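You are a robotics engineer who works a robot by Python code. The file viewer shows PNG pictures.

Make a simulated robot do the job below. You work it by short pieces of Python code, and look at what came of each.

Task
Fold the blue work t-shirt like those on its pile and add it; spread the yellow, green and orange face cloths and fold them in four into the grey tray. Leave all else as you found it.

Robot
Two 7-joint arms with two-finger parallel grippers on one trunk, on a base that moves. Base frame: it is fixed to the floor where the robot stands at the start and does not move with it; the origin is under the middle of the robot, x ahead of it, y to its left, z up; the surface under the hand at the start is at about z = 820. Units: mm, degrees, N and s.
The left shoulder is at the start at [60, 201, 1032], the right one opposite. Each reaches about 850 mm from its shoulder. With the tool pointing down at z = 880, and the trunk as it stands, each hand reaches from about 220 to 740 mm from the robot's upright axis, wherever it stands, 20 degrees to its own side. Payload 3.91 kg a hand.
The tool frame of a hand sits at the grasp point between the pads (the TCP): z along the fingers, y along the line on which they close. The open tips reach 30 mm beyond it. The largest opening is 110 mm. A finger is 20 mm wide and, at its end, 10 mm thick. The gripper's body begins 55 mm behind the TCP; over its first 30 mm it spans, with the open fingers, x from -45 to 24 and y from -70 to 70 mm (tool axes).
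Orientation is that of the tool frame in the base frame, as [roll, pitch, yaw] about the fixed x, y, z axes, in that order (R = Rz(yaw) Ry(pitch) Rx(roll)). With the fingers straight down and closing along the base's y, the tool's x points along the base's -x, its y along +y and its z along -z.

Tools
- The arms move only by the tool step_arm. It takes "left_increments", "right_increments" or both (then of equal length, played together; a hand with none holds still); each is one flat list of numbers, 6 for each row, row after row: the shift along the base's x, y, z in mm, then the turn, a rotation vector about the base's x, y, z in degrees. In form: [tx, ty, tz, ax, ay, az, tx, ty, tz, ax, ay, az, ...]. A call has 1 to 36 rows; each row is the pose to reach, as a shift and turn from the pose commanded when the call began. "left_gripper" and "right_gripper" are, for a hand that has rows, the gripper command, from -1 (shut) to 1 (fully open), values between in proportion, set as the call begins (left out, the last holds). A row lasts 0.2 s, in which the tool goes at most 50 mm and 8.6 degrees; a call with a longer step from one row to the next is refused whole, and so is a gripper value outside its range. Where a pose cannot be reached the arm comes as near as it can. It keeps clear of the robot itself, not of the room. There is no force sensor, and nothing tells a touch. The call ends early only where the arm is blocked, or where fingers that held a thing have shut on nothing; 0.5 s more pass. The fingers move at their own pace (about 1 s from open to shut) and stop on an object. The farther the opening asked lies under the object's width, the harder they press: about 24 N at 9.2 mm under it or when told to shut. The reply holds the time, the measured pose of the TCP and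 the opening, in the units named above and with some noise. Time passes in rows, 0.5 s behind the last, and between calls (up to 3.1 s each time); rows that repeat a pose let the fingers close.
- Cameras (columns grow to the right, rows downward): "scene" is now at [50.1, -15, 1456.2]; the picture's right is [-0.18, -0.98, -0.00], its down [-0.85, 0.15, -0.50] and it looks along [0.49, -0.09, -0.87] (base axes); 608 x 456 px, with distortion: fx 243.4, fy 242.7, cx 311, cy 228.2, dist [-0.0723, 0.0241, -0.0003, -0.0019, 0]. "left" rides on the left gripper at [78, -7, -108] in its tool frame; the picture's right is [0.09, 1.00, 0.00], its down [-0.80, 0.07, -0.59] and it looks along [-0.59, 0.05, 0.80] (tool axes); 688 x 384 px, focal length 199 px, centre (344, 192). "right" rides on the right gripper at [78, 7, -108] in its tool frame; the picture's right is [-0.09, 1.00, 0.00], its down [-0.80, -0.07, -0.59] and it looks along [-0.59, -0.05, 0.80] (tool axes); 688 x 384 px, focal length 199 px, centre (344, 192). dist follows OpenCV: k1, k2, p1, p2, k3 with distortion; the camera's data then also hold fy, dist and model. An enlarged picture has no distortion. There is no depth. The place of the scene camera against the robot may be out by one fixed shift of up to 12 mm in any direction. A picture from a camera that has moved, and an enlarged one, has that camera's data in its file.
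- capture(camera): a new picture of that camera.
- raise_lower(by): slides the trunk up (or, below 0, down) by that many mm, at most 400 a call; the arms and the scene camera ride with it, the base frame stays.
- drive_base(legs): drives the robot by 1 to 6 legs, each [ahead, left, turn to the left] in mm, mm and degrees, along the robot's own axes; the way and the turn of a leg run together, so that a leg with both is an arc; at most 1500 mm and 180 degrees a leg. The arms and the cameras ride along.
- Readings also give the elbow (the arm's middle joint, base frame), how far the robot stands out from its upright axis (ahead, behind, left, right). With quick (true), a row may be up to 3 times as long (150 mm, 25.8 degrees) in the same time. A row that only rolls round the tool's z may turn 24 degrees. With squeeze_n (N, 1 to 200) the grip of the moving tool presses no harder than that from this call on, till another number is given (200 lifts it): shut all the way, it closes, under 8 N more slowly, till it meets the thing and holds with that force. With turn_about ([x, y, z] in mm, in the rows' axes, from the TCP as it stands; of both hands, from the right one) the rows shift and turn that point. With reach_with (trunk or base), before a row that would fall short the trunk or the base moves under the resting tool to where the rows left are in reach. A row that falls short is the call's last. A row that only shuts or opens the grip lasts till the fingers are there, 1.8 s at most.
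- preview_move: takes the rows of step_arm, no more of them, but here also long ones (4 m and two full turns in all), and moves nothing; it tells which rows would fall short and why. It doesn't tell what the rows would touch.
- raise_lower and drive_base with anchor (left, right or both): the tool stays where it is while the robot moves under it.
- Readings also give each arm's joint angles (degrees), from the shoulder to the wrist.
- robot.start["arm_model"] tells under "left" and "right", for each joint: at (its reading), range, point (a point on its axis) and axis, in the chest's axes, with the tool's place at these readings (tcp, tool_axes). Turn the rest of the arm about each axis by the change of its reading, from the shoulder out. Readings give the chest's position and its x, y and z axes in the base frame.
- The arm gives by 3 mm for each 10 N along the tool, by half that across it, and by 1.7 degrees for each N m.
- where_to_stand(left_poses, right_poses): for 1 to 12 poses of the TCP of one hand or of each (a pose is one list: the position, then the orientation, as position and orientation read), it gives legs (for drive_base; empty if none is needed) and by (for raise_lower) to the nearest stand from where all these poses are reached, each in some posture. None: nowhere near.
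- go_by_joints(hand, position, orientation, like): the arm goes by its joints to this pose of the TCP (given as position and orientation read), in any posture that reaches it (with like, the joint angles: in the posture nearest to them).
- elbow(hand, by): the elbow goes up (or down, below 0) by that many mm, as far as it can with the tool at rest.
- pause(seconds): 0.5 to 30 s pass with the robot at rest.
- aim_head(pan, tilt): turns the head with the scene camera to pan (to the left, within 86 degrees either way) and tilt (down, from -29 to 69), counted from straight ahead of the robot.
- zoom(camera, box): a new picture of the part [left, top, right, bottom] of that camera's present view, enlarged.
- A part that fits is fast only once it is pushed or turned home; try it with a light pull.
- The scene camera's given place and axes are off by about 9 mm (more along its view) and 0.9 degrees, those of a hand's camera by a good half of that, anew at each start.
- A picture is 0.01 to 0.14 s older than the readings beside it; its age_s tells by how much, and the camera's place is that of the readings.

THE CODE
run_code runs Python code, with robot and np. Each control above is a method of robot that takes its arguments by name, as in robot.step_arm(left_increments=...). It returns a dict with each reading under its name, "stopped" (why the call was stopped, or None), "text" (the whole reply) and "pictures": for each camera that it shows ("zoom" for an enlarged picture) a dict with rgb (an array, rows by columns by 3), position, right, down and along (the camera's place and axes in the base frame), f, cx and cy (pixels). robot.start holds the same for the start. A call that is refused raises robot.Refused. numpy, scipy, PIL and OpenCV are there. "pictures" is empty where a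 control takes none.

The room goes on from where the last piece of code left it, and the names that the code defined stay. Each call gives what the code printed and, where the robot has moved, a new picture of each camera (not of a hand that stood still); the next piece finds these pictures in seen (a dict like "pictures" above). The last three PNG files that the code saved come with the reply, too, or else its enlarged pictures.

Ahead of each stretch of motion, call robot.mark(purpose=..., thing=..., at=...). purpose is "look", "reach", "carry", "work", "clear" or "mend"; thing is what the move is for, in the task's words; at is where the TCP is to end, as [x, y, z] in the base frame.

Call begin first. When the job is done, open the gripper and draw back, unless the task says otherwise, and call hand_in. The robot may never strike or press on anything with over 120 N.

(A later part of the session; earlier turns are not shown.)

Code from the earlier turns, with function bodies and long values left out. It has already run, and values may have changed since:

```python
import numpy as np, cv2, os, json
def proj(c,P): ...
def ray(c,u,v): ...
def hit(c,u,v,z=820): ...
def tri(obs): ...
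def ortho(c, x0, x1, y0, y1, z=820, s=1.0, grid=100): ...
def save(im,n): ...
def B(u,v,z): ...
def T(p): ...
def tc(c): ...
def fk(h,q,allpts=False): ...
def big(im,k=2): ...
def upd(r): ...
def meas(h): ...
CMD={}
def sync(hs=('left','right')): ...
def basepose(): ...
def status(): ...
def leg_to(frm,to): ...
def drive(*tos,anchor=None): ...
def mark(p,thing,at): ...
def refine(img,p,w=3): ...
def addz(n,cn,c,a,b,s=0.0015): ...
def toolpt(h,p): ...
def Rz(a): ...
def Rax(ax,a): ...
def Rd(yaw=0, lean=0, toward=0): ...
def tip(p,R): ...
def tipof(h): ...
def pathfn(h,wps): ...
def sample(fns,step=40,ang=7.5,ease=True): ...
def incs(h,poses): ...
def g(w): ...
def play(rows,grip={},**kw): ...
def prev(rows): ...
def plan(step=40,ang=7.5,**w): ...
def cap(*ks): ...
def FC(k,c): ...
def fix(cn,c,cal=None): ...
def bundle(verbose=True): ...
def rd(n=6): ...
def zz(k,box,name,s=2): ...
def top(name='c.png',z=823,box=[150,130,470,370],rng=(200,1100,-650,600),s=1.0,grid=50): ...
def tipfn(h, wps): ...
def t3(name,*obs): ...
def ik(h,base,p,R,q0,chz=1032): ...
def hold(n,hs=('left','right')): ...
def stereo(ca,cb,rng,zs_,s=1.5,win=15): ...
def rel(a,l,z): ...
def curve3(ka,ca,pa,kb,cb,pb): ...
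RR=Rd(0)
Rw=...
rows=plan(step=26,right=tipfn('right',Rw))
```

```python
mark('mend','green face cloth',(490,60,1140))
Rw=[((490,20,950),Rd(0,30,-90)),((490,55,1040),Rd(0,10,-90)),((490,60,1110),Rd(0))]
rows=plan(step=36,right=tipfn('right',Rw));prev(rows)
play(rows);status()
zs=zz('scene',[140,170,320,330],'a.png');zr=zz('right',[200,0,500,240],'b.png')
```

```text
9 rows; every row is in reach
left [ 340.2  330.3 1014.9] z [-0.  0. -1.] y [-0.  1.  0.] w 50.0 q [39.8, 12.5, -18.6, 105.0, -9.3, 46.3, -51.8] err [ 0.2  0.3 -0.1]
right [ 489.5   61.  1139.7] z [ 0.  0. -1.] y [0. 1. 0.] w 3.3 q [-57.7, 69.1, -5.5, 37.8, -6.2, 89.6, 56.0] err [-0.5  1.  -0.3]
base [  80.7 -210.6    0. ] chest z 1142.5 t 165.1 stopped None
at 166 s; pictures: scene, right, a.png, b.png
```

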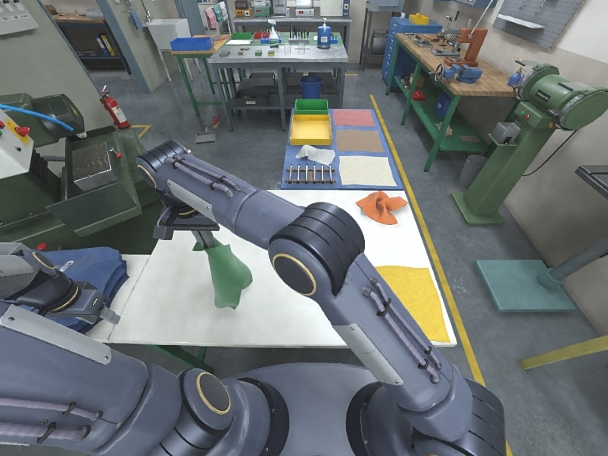

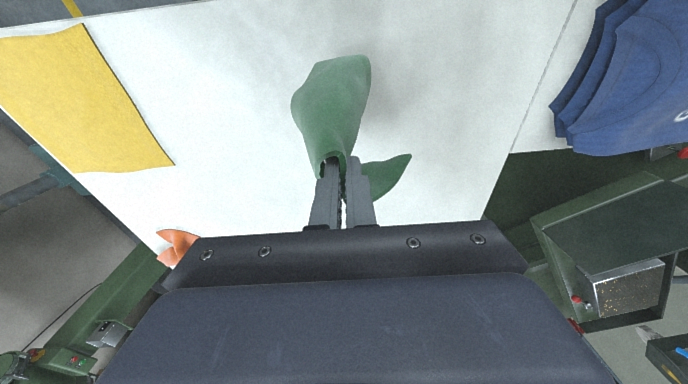

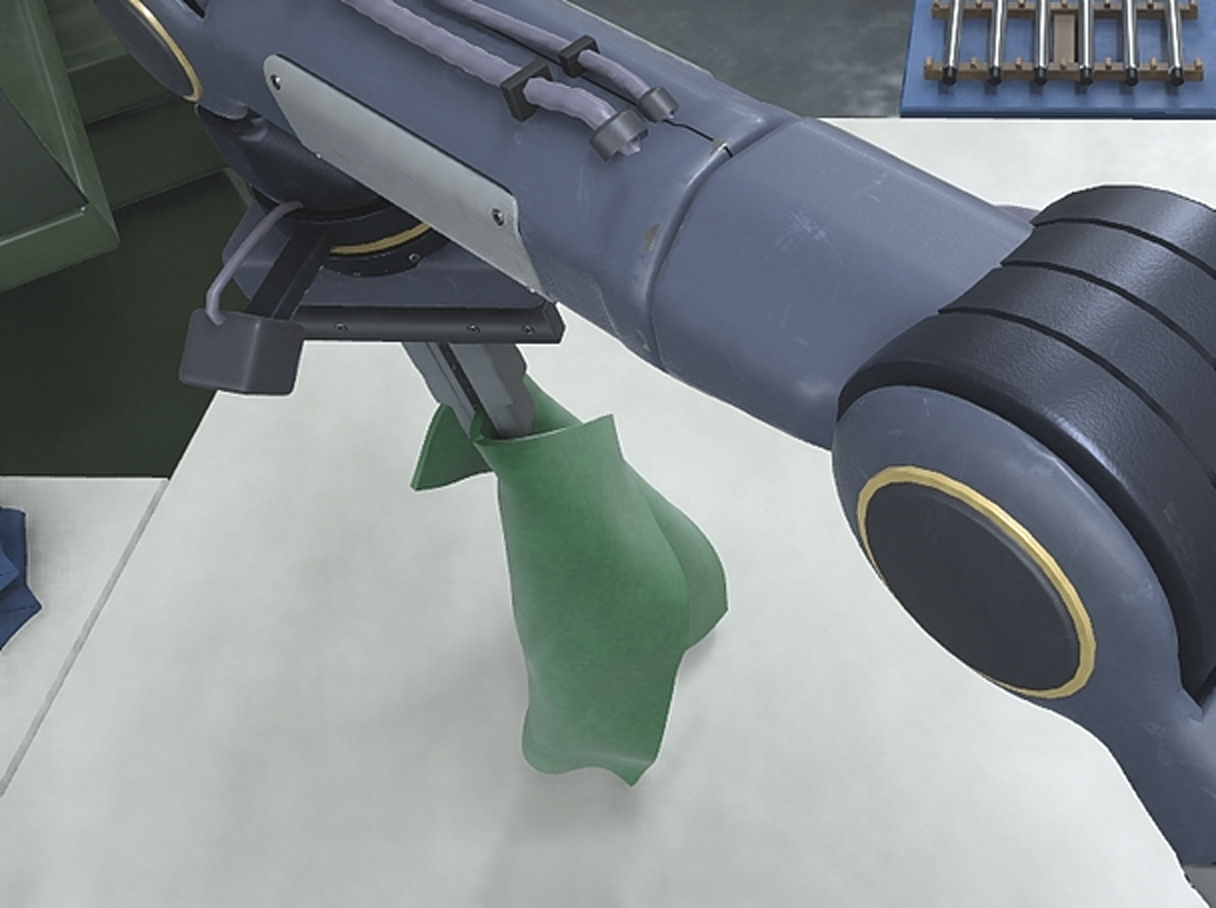

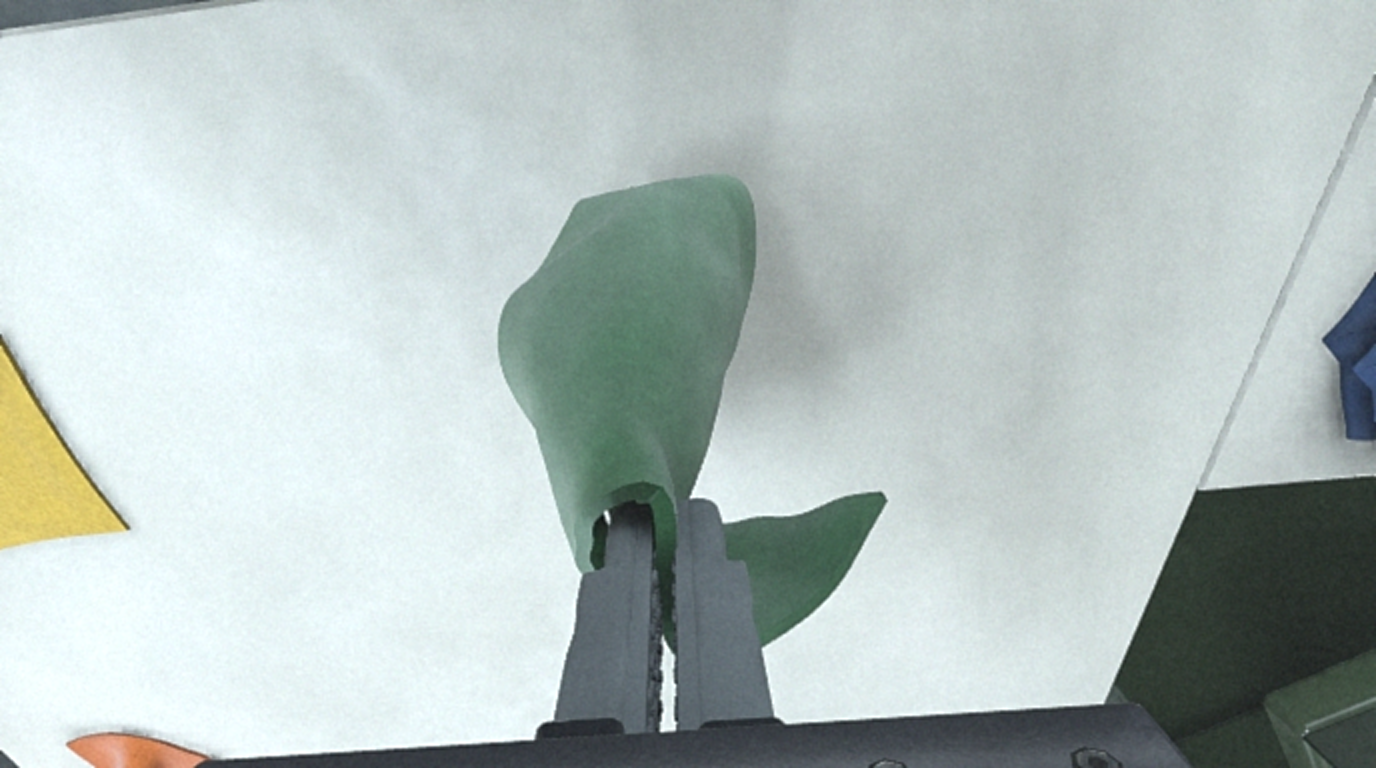

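```python
t3('C',('scene',zs,414,490),('right',zr,886,497))
t3('B',('scene',zs,610,416),('right',zr,585,570))
E1=curve3('right',zr,[(870,535),(835,592),(800,622),(765,645)],'scene',zs,[(414,490),(420,460),(432,425),(445,405)])
E2=curve3('right',zr,[(850,498),(810,513),(770,517),(730,522)],'scene',zs,[(414,490),(450,484),(490,471)])
zs3=zz('scene',[180,225,245,275],'a.png');zr3=zz('right',[320,130,440,220],'b.png')
```

```text
C [ 526.  146. 1013.] [7.3 7.3]
B [ 520.   31. 1074.] [1.5 1.5]
(870, 535) [ 525.  126. 1055.] 0.0
(835, 592) [ 526.  109. 1081.] 2.8
(800, 622) [ 505.   91. 1115.] 6.5
(765, 645) [ 490.   79. 1138.] 8.2
arc [  0.  31.  75. 105.]
(850, 498) [554. 141. 971.] 0.0
(810, 513) [ 540.  117. 1003.] 2.9
(770, 517) [ 515.   95. 1045.] 5.2
(730, 522) [ 497.   79. 1075.] 6.9
arc [  0.  43.  96. 135.]
at 169 s; pictures: a.png, b.png
```

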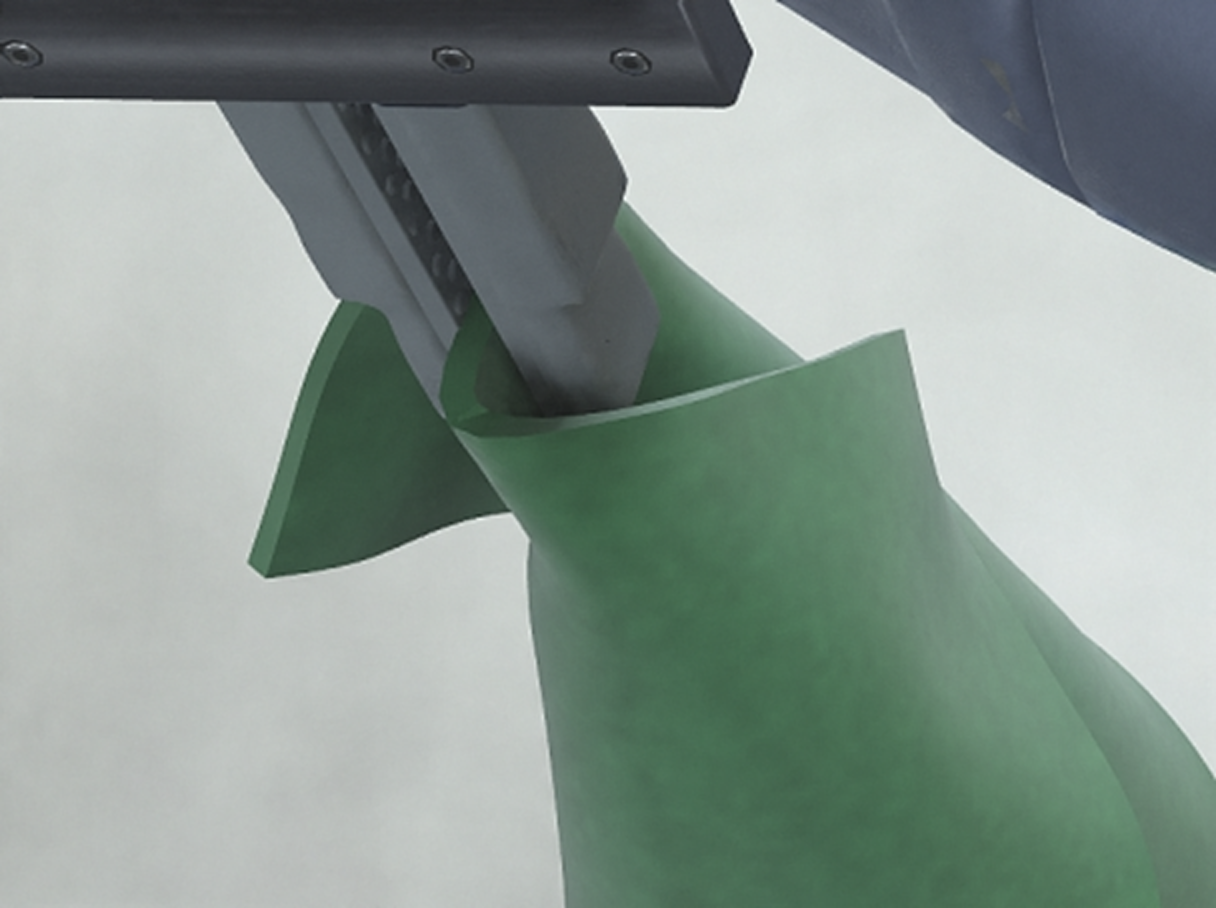

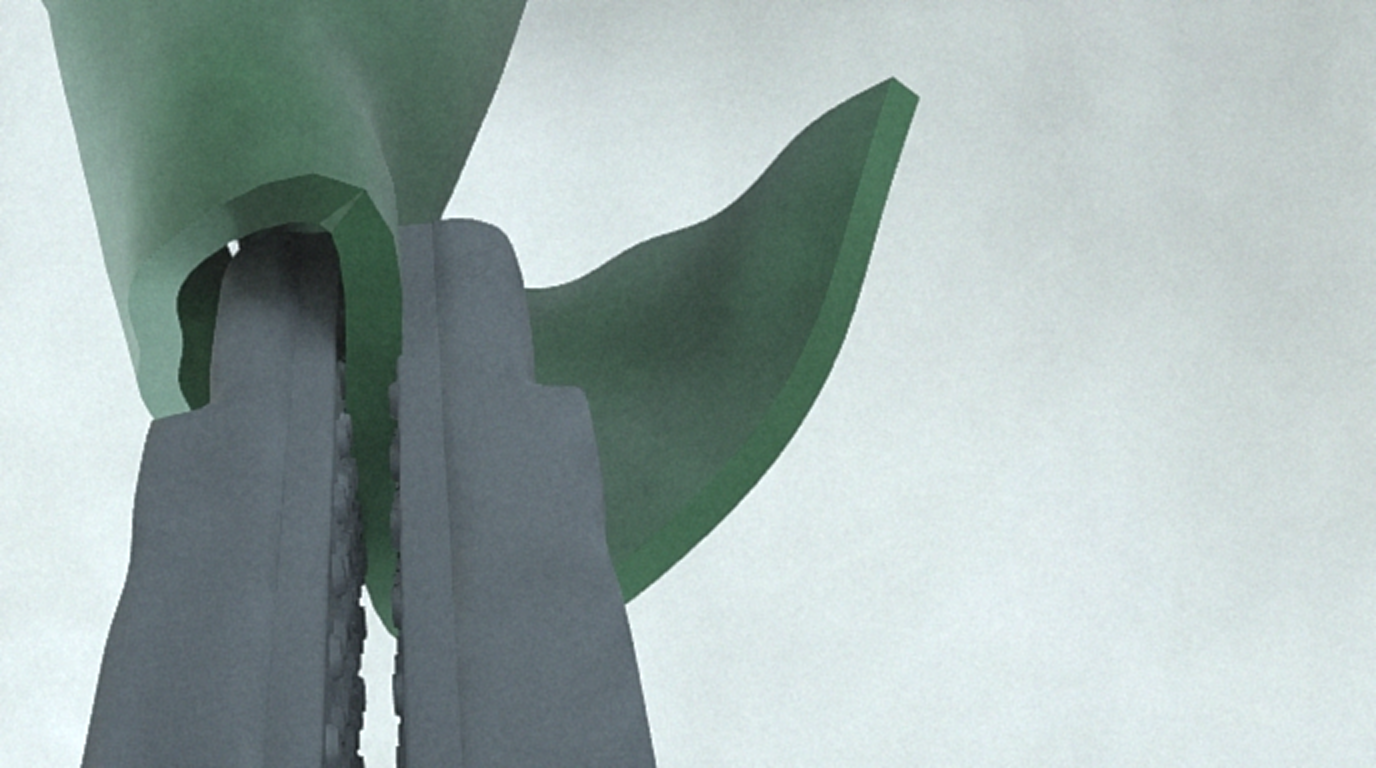

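```python
t3('C1',('scene',zs3,266,578),('right',zr3,893,78));t3('C2',('scene',zs3,248,563),('right',zr3,919,97))
E1=curve3('right',zr3,[(885,170),(840,310),(790,410),(720,500)],'scene',zs3,[(257,570),(285,470),(320,365),(352,300)])
E2=curve3('right',zr3,[(850,103),(790,145),(730,203),(640,243),(560,286)],'scene',zs3,[(266,578),(330,566),(400,540),(460,519),(510,512)])
t3('B',('scene',zs3,904,329),('right',zr3,170,430))
```

```text
C1 [ 491.  120. 1057.] [0.9 0.9]
C2 [ 493.  123. 1058.] [1. 1.]
(885, 170) [ 497.  116. 1069.] 0.0
(840, 310) [ 506.  109. 1084.] 0.0
(790, 410) [ 511.  102. 1095.] 0.0
(720, 500) [ 502.   91. 1115.] 3.8
arc [ 0. 19. 33. 57.]
(850, 103) [ 499.  118. 1047.] 0.0
(790, 145) [ 505.  111. 1044.] 0.0
(730, 203) [ 519.  107. 1031.] 0.0
(640, 243) [ 511.   93. 1048.] 3.1
(560, 286) [ 500.   81. 1071.] 6.4
arc [ 0.  9. 29. 52. 80.]
B [ 525.   32. 1071.] [1.4 1.4]
at 169 s; pictures: none, as the robot has not moved
```

```python
RL=Rd(-32,56,148);pt=np.array([514,108,1054.])
mark('reach','green face cloth',pt-30*RL[:,2])
rows=plan(step=40,left=[tip((420,230,1040),Rd(-20,35,148)),tip(pt-62*RL[:,2],RL)]);prev(rows)
play(rows,grip={'left':32});status()
zl=zz('left',[214,60,474,230],'a.png');zr3=zz('right',[300,100,480,220],'b.png',1);zs3=zz('scene',[150,200,260,290],'c.png',1)
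```

```text
10 rows; every row is in reach
left [ 449.8  148.8 1105.7] z [ 0.7  -0.44 -0.56] y [ 0.53  0.85 -0.  ] w 32.0 q [47.4, 0.6, -4.0, 124.6, 59.6, 52.7, -129.6] err [0.5 0.4 0.3]
right [ 489.7   61.2 1139.8] z [ 0.  0. -1.] y [0. 1. 0.] w 3.3 q [-57.7, 69.3, -5.5, 37.5, -6.2, 89.7, 56.0] err [-0.3  1.2 -0.2]
base [  80.8 -210.6    0. ] chest z 1142.5 t 171.6 stopped None
at 172 s; pictures: scene, left, a.png, b.png, c.png
```

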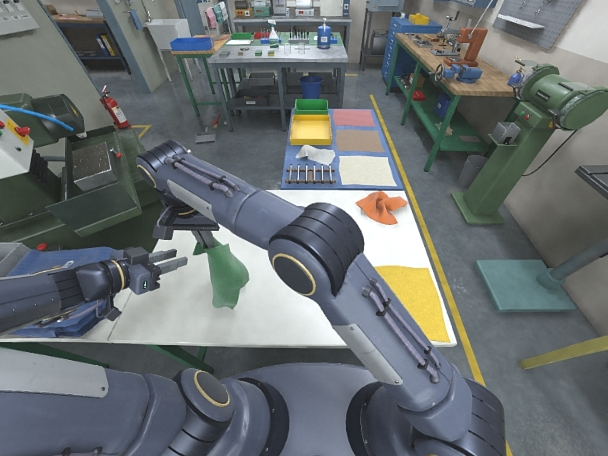

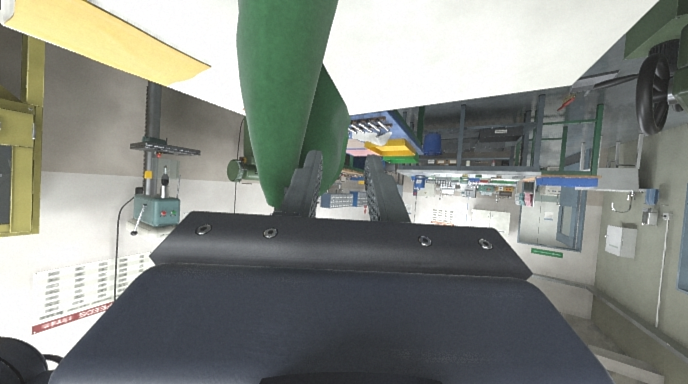

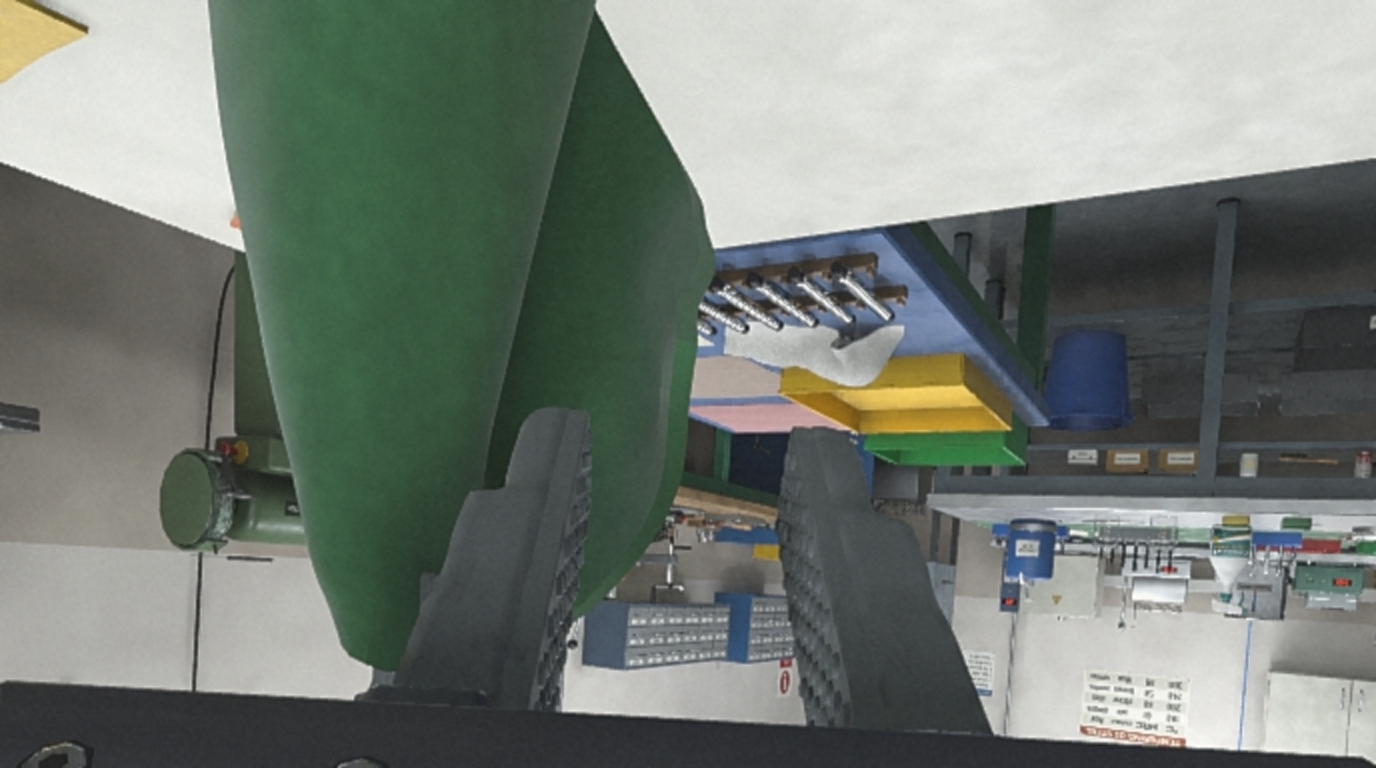

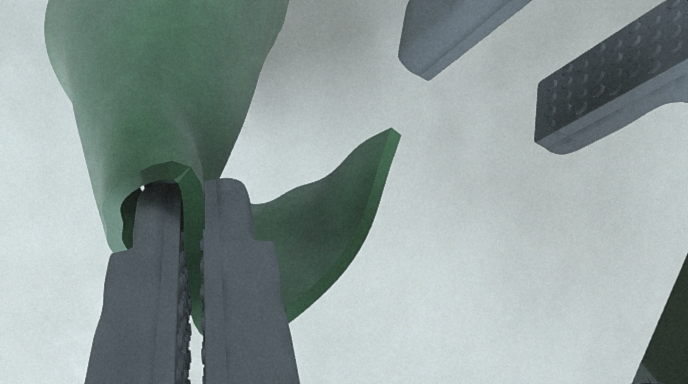

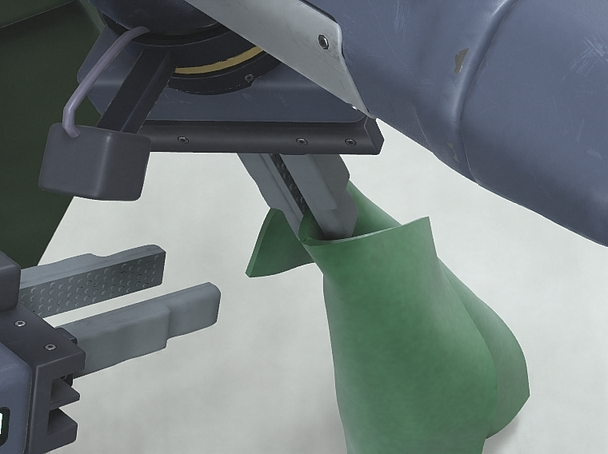

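```python
play(plan(step=22,left=[tip(pt+3*RL[:,2],RL)]))
play(hold(1,['left']),grip={'left':0},squeeze_n=20);status()
zl=zz('left',[214,60,474,230],'a.png',1);zr3=zz('right',[300,100,480,220],'b.png',1);zs3=zz('scene',[150,200,260,290],'c.png',1)
```

```text
left [ 495.4  120.2 1068.6] z [ 0.7  -0.44 -0.56] y [ 0.53  0.85 -0.01] w 3.0 q [42.7, 9.9, 0.4, 124.8, 70.5, 42.5, -137.0] err [ 0.4  0.4 -0.5]
right [ 489.7   61.1 1139.8] z [ 0.  0. -1.] y [0. 1. 0.] w 3.3 q [-57.7, 69.2, -5.5, 37.5, -6.2, 89.7, 56.0] err [-0.3  1.1 -0.2]
base [  80.8 -210.6    0. ] chest z 1142.5 t 176.0 stopped None
at 176 s; pictures: scene, left, a.png, b.png, c.png
```

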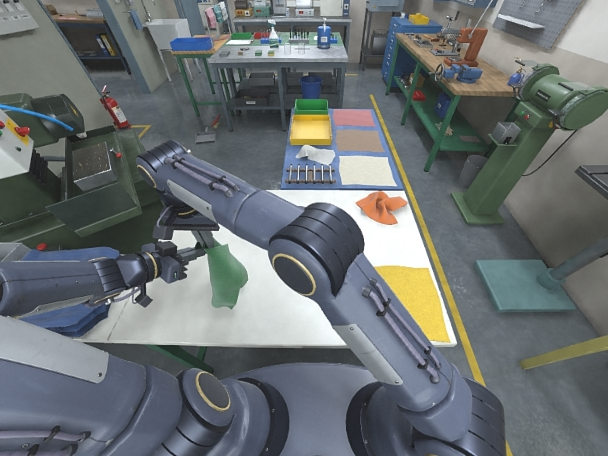

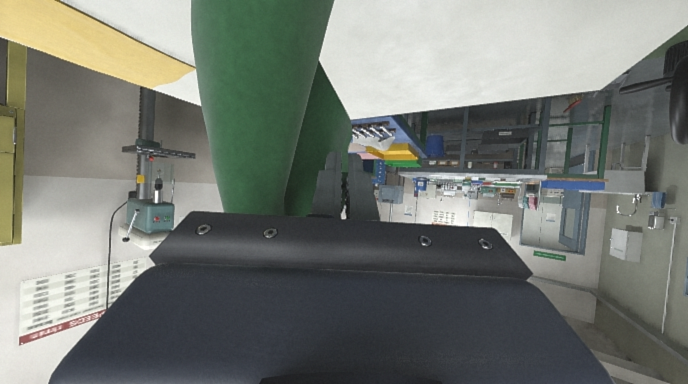

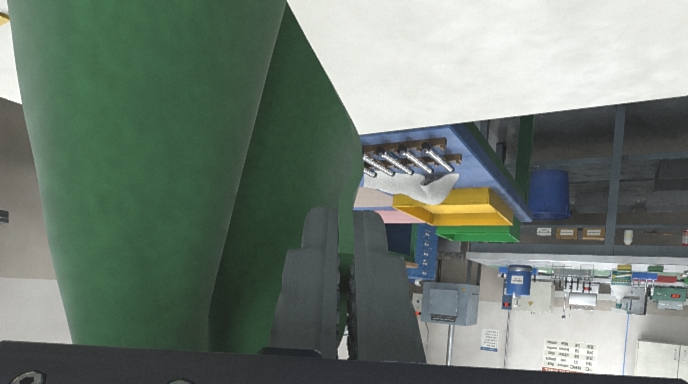

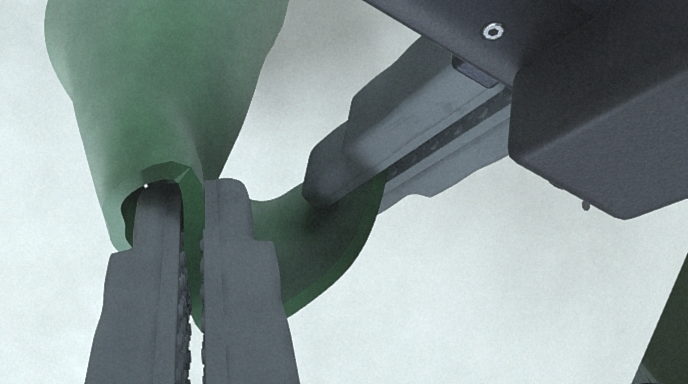

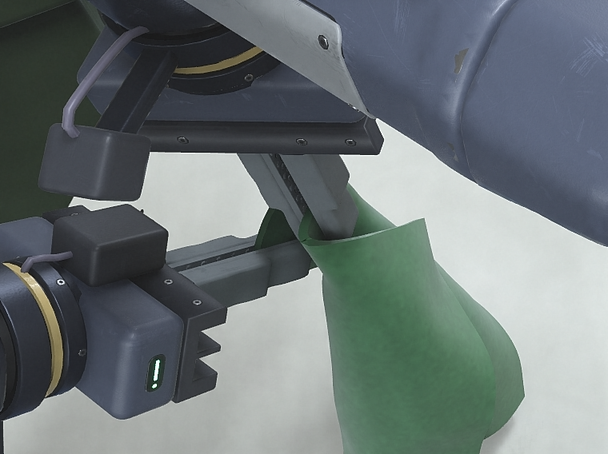

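```python
mark('work','green face cloth',(490,-90,1140))
Lw=[((505,108,1080),Rd(-60,44,118)),((490,110,1116),Rd(-90,25,90))]
Rw=[((490,40,1110),Rd(45,3,-90)),((490,20,1110),Rd(90,5,-90))]
rows=plan(step=30,left=tipfn('left',Lw),right=tipfn('right',Rw));prev(rows)
play(rows);status()
zs3=zz('scene',[150,190,300,310],'a.png');zr3=zz('right',[220,40,480,230],'b.png',1)
```

```text
14 rows; every row is in reach
left [ 490.1  123.2 1142.8] z [-0.   -0.42 -0.91] y [ 1.  0. -0.] w 3.0 q [24.4, 11.9, 3.2, 93.1, 4.0, 76.8, -112.4] err [ 0.1  0.5 -0.4]
right [ 489.4   18.6 1139.9] z [-0.    0.09 -1.  ] y [-1. -0.  0.] w 3.1 q [-47.5, 58.1, 11.7, 57.2, -19.0, 78.6, -29.2] err [-0.6  1.3  0. ]
base [  80.8 -210.6    0. ] chest z 1142.4 t 179.5 stopped None
at 180 s; pictures: scene, right, left, a.png, b.png
```

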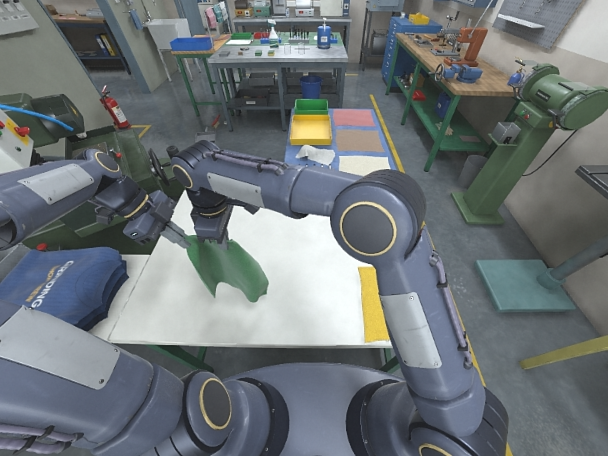

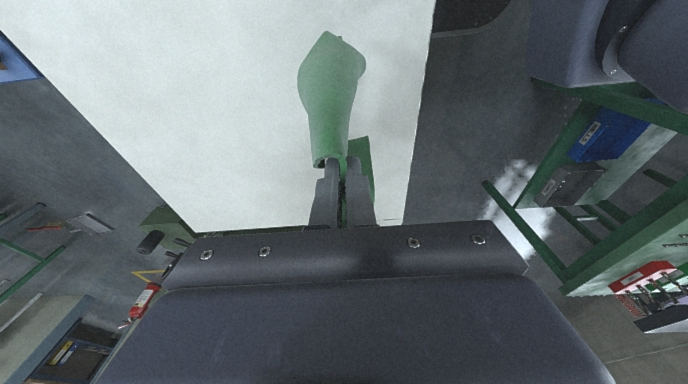

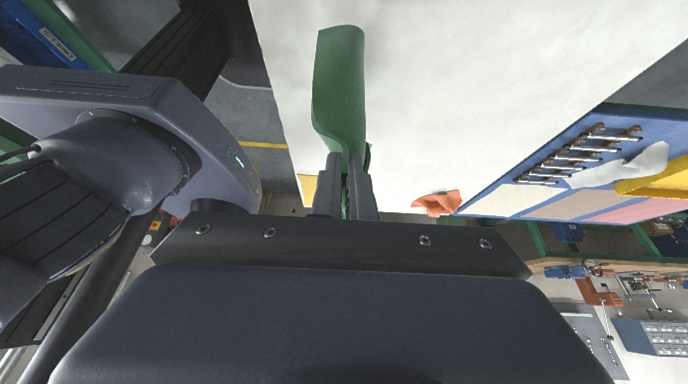

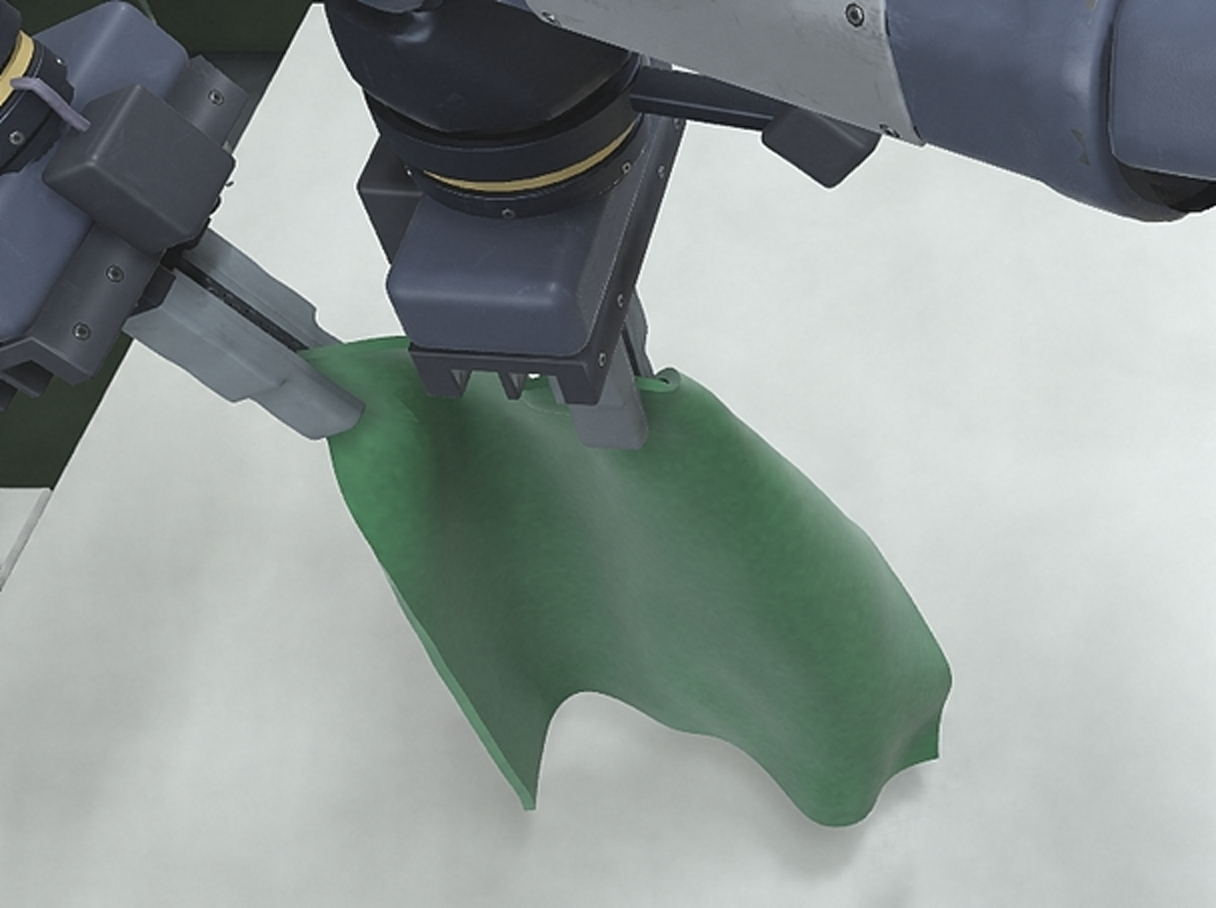

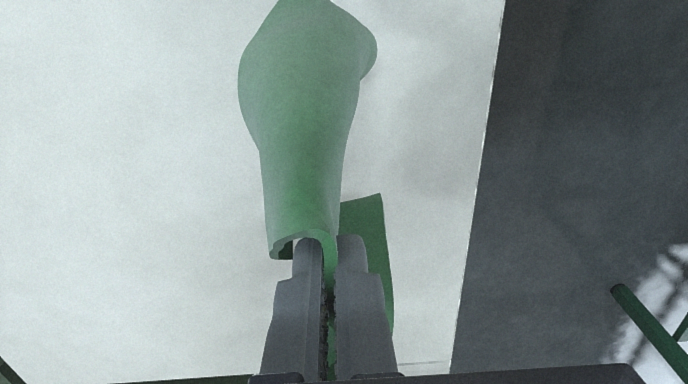

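```python
RR=Rd(90,5,-90)
rows=plan(step=15,right=[tip((490,-35,1103),RR)])
rows={'right':[CMD['right']]*2+rows['right']}
play(rows,grip={'right':0},squeeze_n=2);status()
zs3=zz('scene',[150,190,300,310],'a.png');zr3=zz('right',[220,40,480,230],'b.png',1)
```

```text
left [ 490.2  120.5 1142.3] z [-0.   -0.43 -0.9 ] y [ 1. -0. -0.] w 3.0 q [24.4, 12.0, 3.3, 93.3, 4.3, 76.7, -112.5] err [ 0.2 -2.2 -0.9]
right [ 489.1  -34.7 1133.7] z [-0.    0.09 -1.  ] y [-1. -0.  0.] w 4.5 q [-42.9, 50.1, 11.7, 70.5, -19.0, 72.7, -30.8] err [-0.9  2.9  0.8]
base [  80.8 -210.6    0. ] chest z 1142.5 t 183.5 stopped None
at 184 s; pictures: scene, right, a.png, b.png
```

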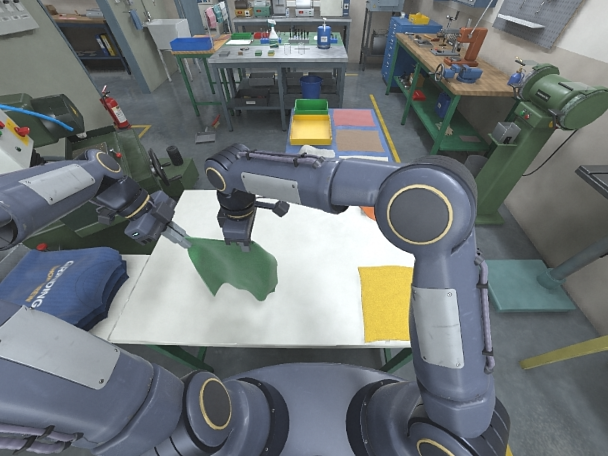

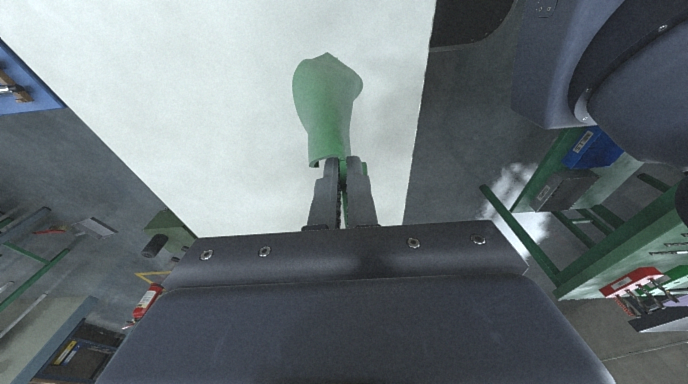

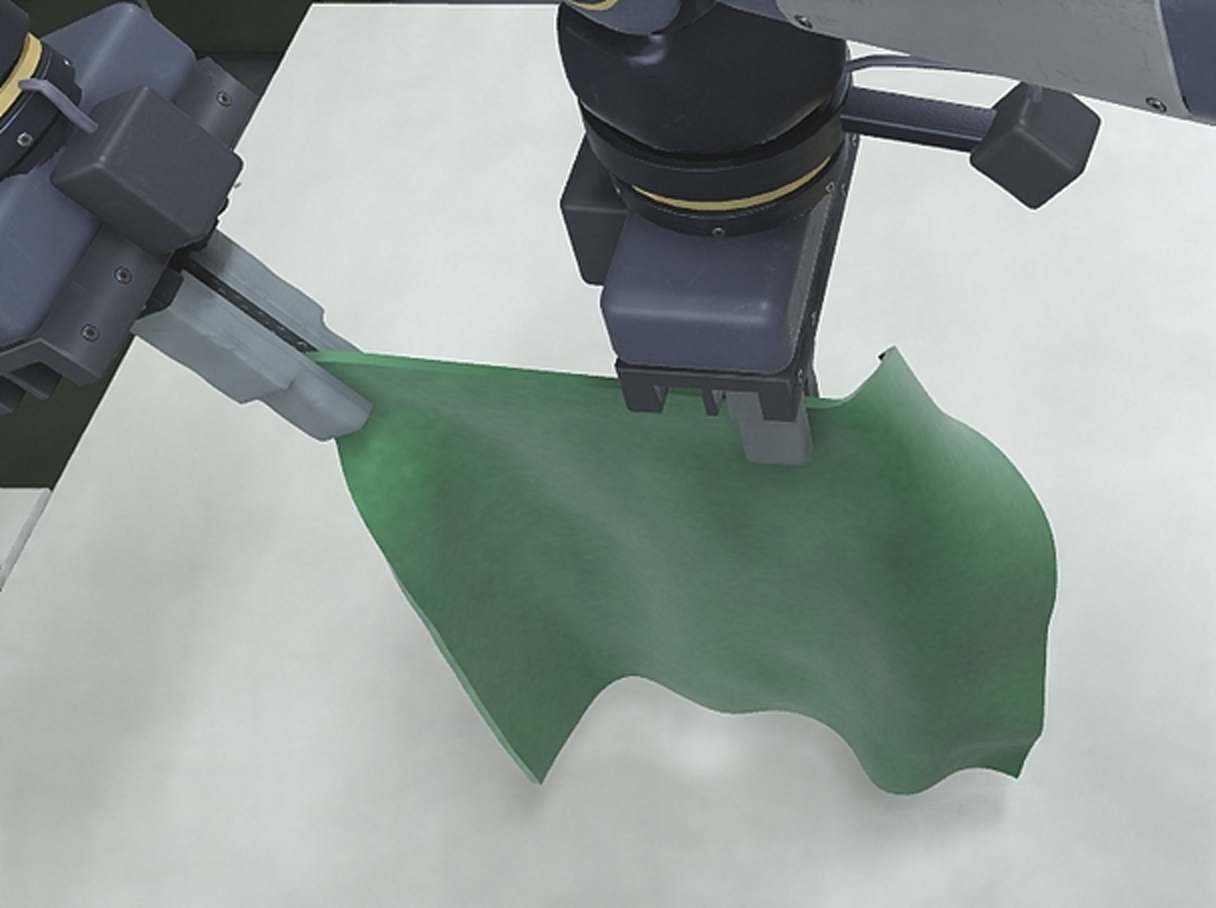

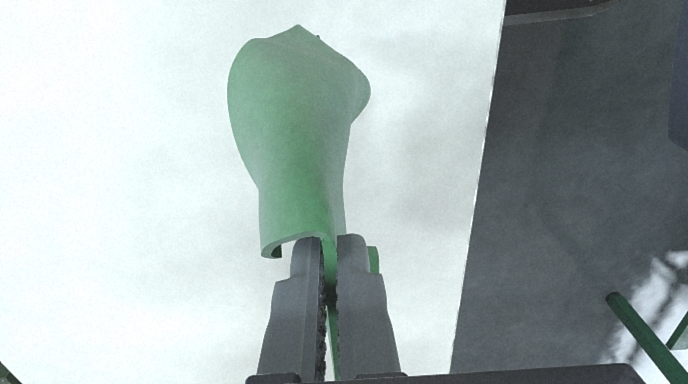

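```python
status()
```

```text
left [ 490.2  120.5 1142.3] z [-0.   -0.43 -0.9 ] y [ 1. -0. -0.] w 3.0 q [24.4, 12.0, 3.3, 93.3, 4.3, 76.7, -112.5] err [ 0.2 -2.2 -0.9]
right [ 489.1  -34.7 1133.7] z [-0.    0.09 -1.  ] y [-1. -0.  0.] w 4.5 q [-42.9, 50.1, 11.7, 70.5, -19.0, 72.7, -30.8] err [-0.9  2.9  0.8]
base [  80.8 -210.6    0. ] chest z 1142.5 t 183.5 stopped None
at 184 s; pictures: none, as the robot has not moved
```

```python
P=cap()
save(big(P['scene']['rgb'],2),'a.png'); save(big(P['right']['rgb'],2),'b.png'); save(big(P['left']['rgb'],2),'c.png')
```

```text
at 187 s; pictures: a.png, b.png, c.png
```

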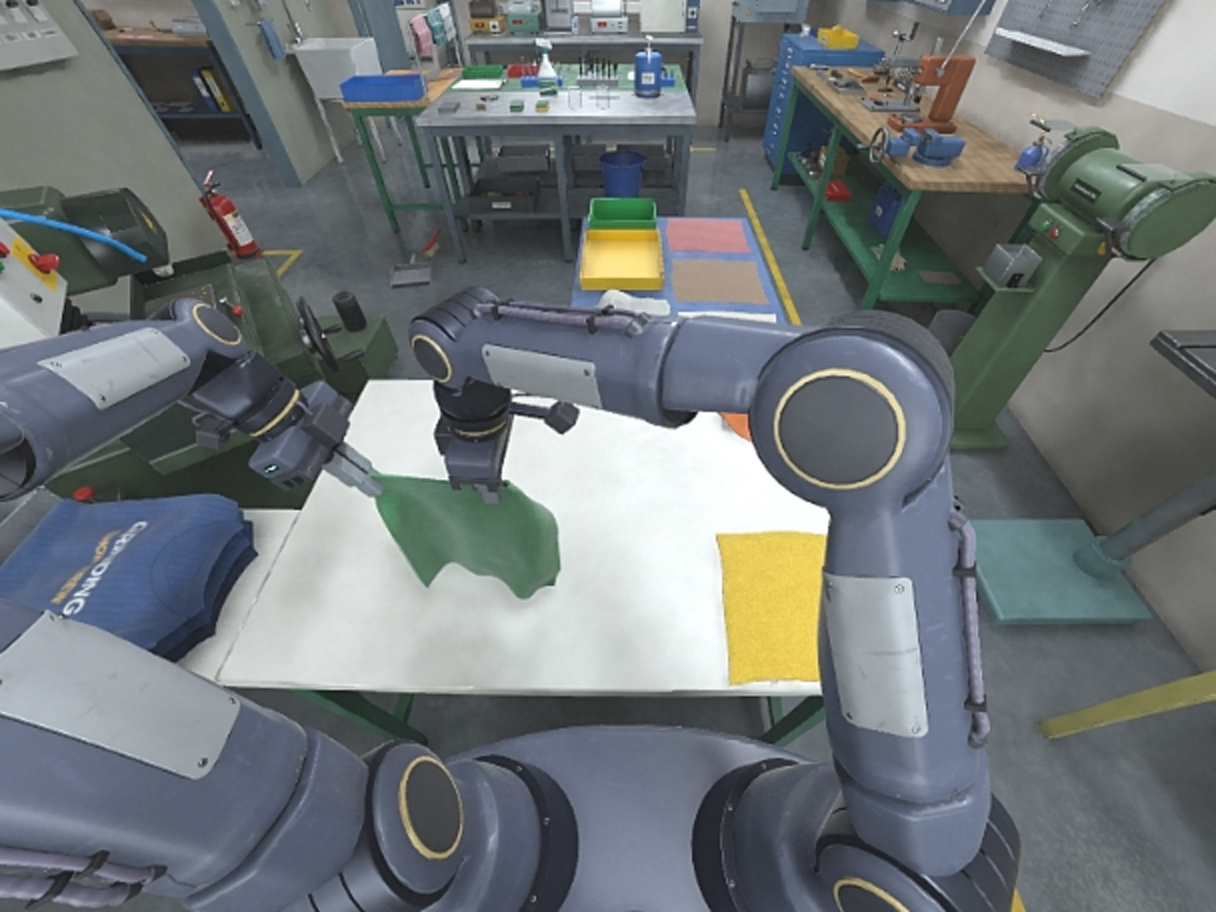

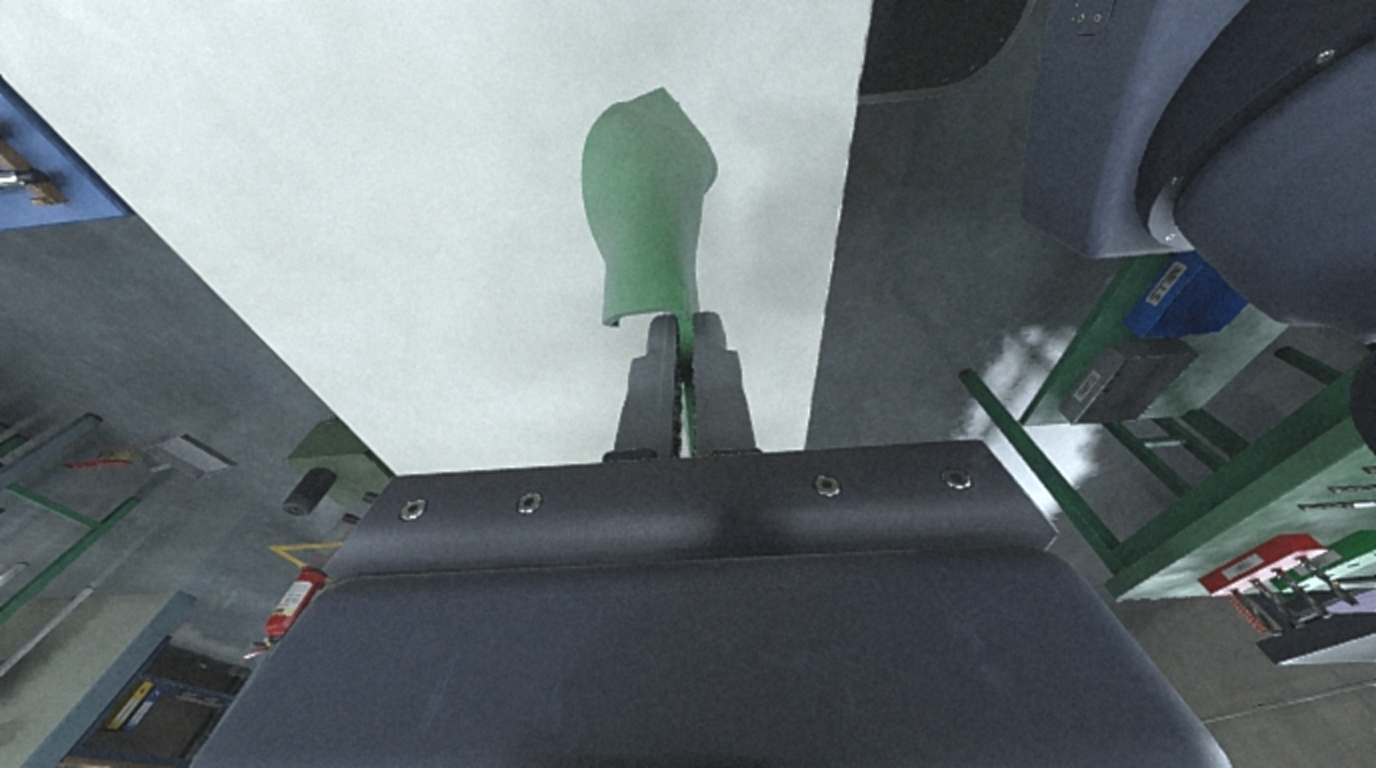

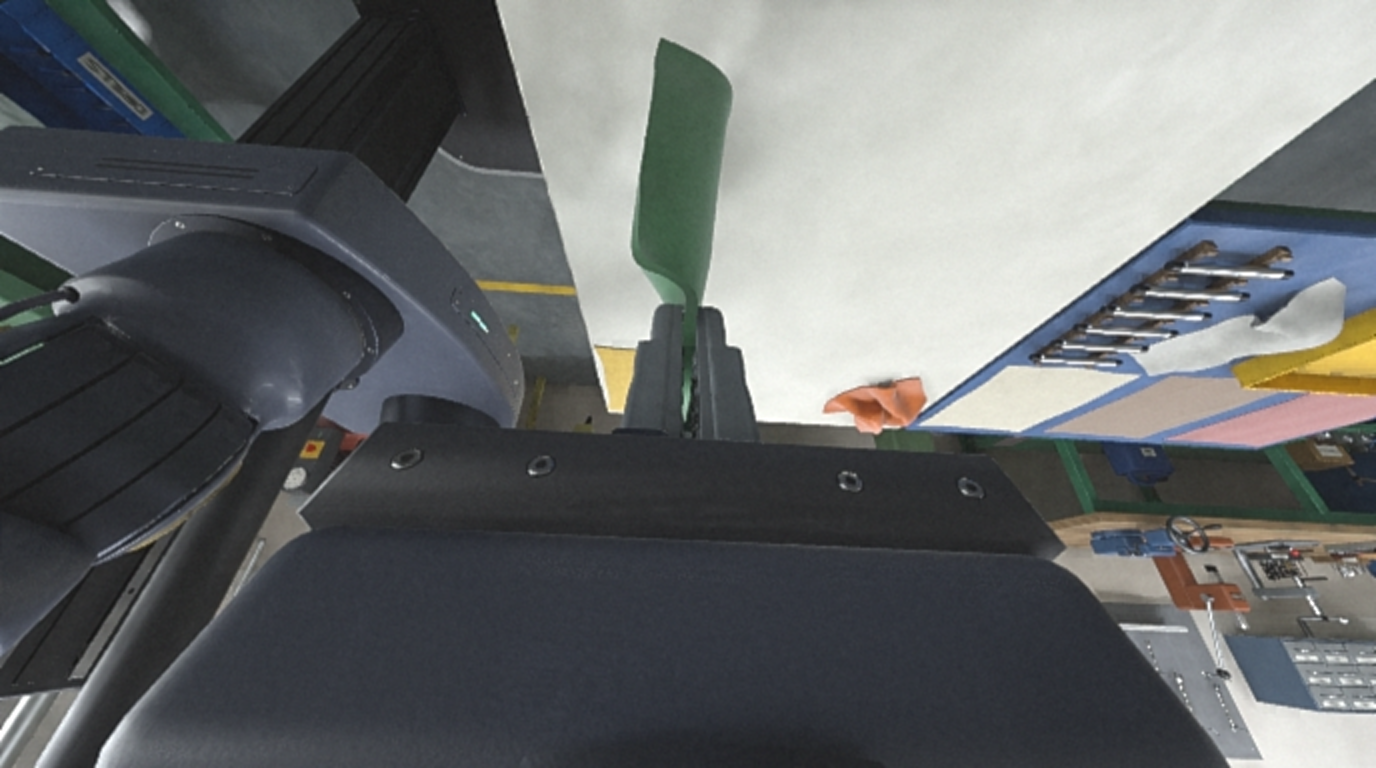

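```python
cs=zz('scene',[170,215,300,312],'a.png'); cr=zz('right',[260,30,420,200],'b.png')
print(cs['rgb'].shape, cr['rgb'].shape)
```

```text
(454, 608, 3) (384, 688, 3)
at 189 s; pictures: a.png, b.png
```

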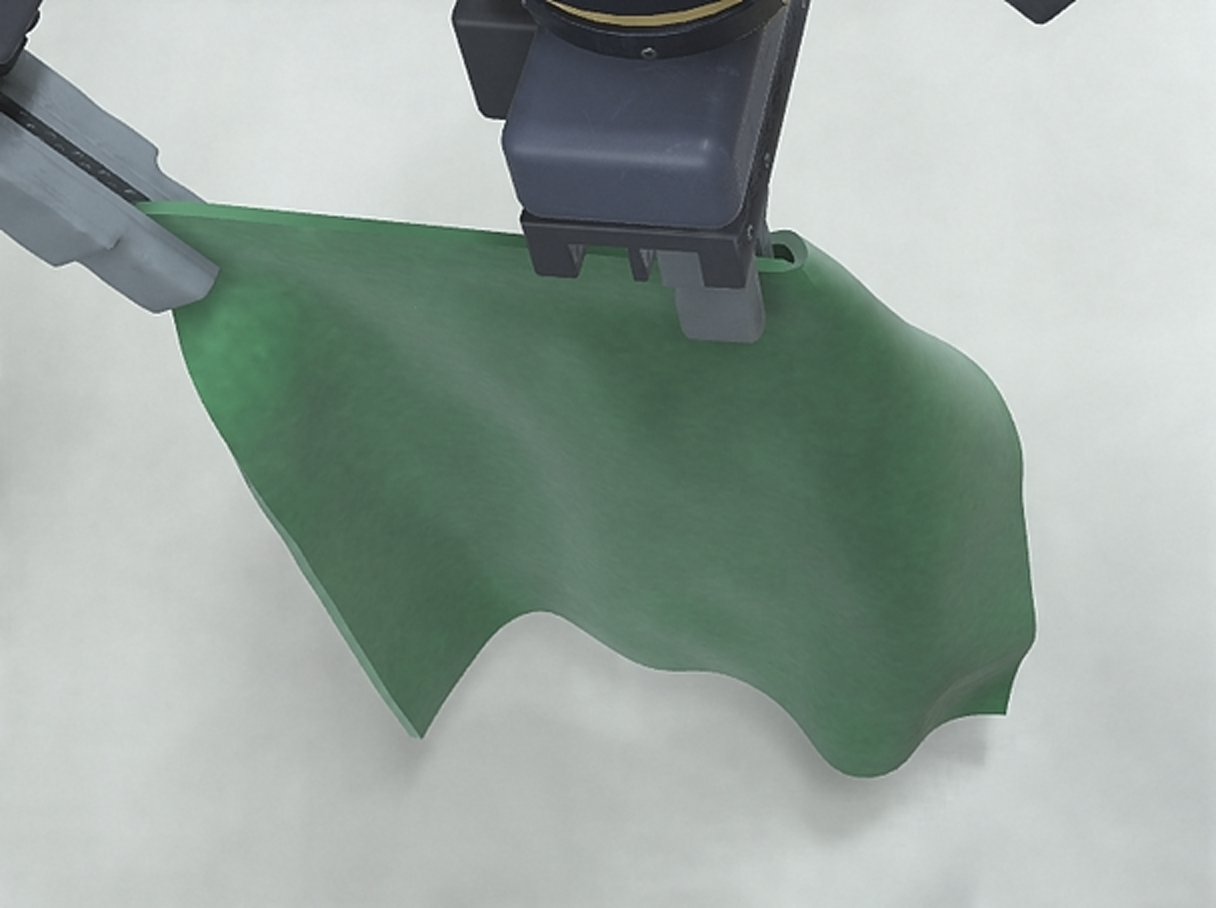

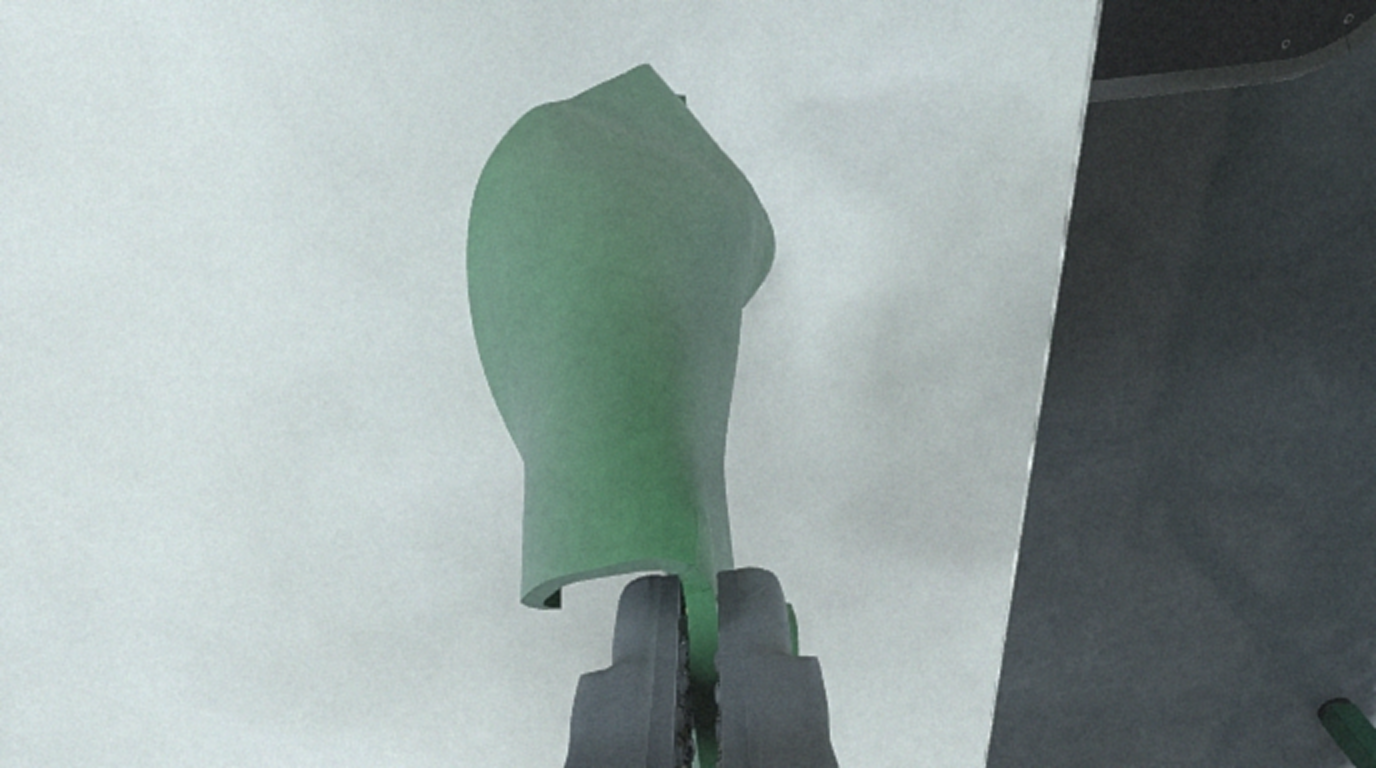

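```python
print(tipof('left'),tipof('right'))
mark('work','green face cloth',(490,-97,1128))
rows=plan(step=14,right=tipfn('right',[((490,-97,1097),Rd(90,10,-90))]))
play(rows,squeeze_n=2); status()
cs=zz('scene',[170,215,320,327],'a.png'); cr=zz('right',[260,30,420,200],'b.png')
```

```text
[ 490.  110. 1116.] [ 490.  -35. 1103.]
left [ 490.2  120.6 1142.3] z [-0.   -0.43 -0.9 ] y [ 1. -0. -0.] w 3.0 q [24.4, 12.0, 3.2, 93.3, 4.3, 76.7, -112.5] err [ 0.2 -2.1 -0.9]
right [ 489.3  -99.1 1127.1] z [ 0.    0.18 -0.98] y [-1. -0. -0.] w 4.3 q [-34.4, 39.8, 13.0, 85.9, -17.2, 62.9, -36.2] err [-0.7  3.1  0.6]
base [  80.8 -210.6    0. ] chest z 1142.5 t 190.6 stopped None
at 191 s; pictures: scene, right, a.png, b.png
```

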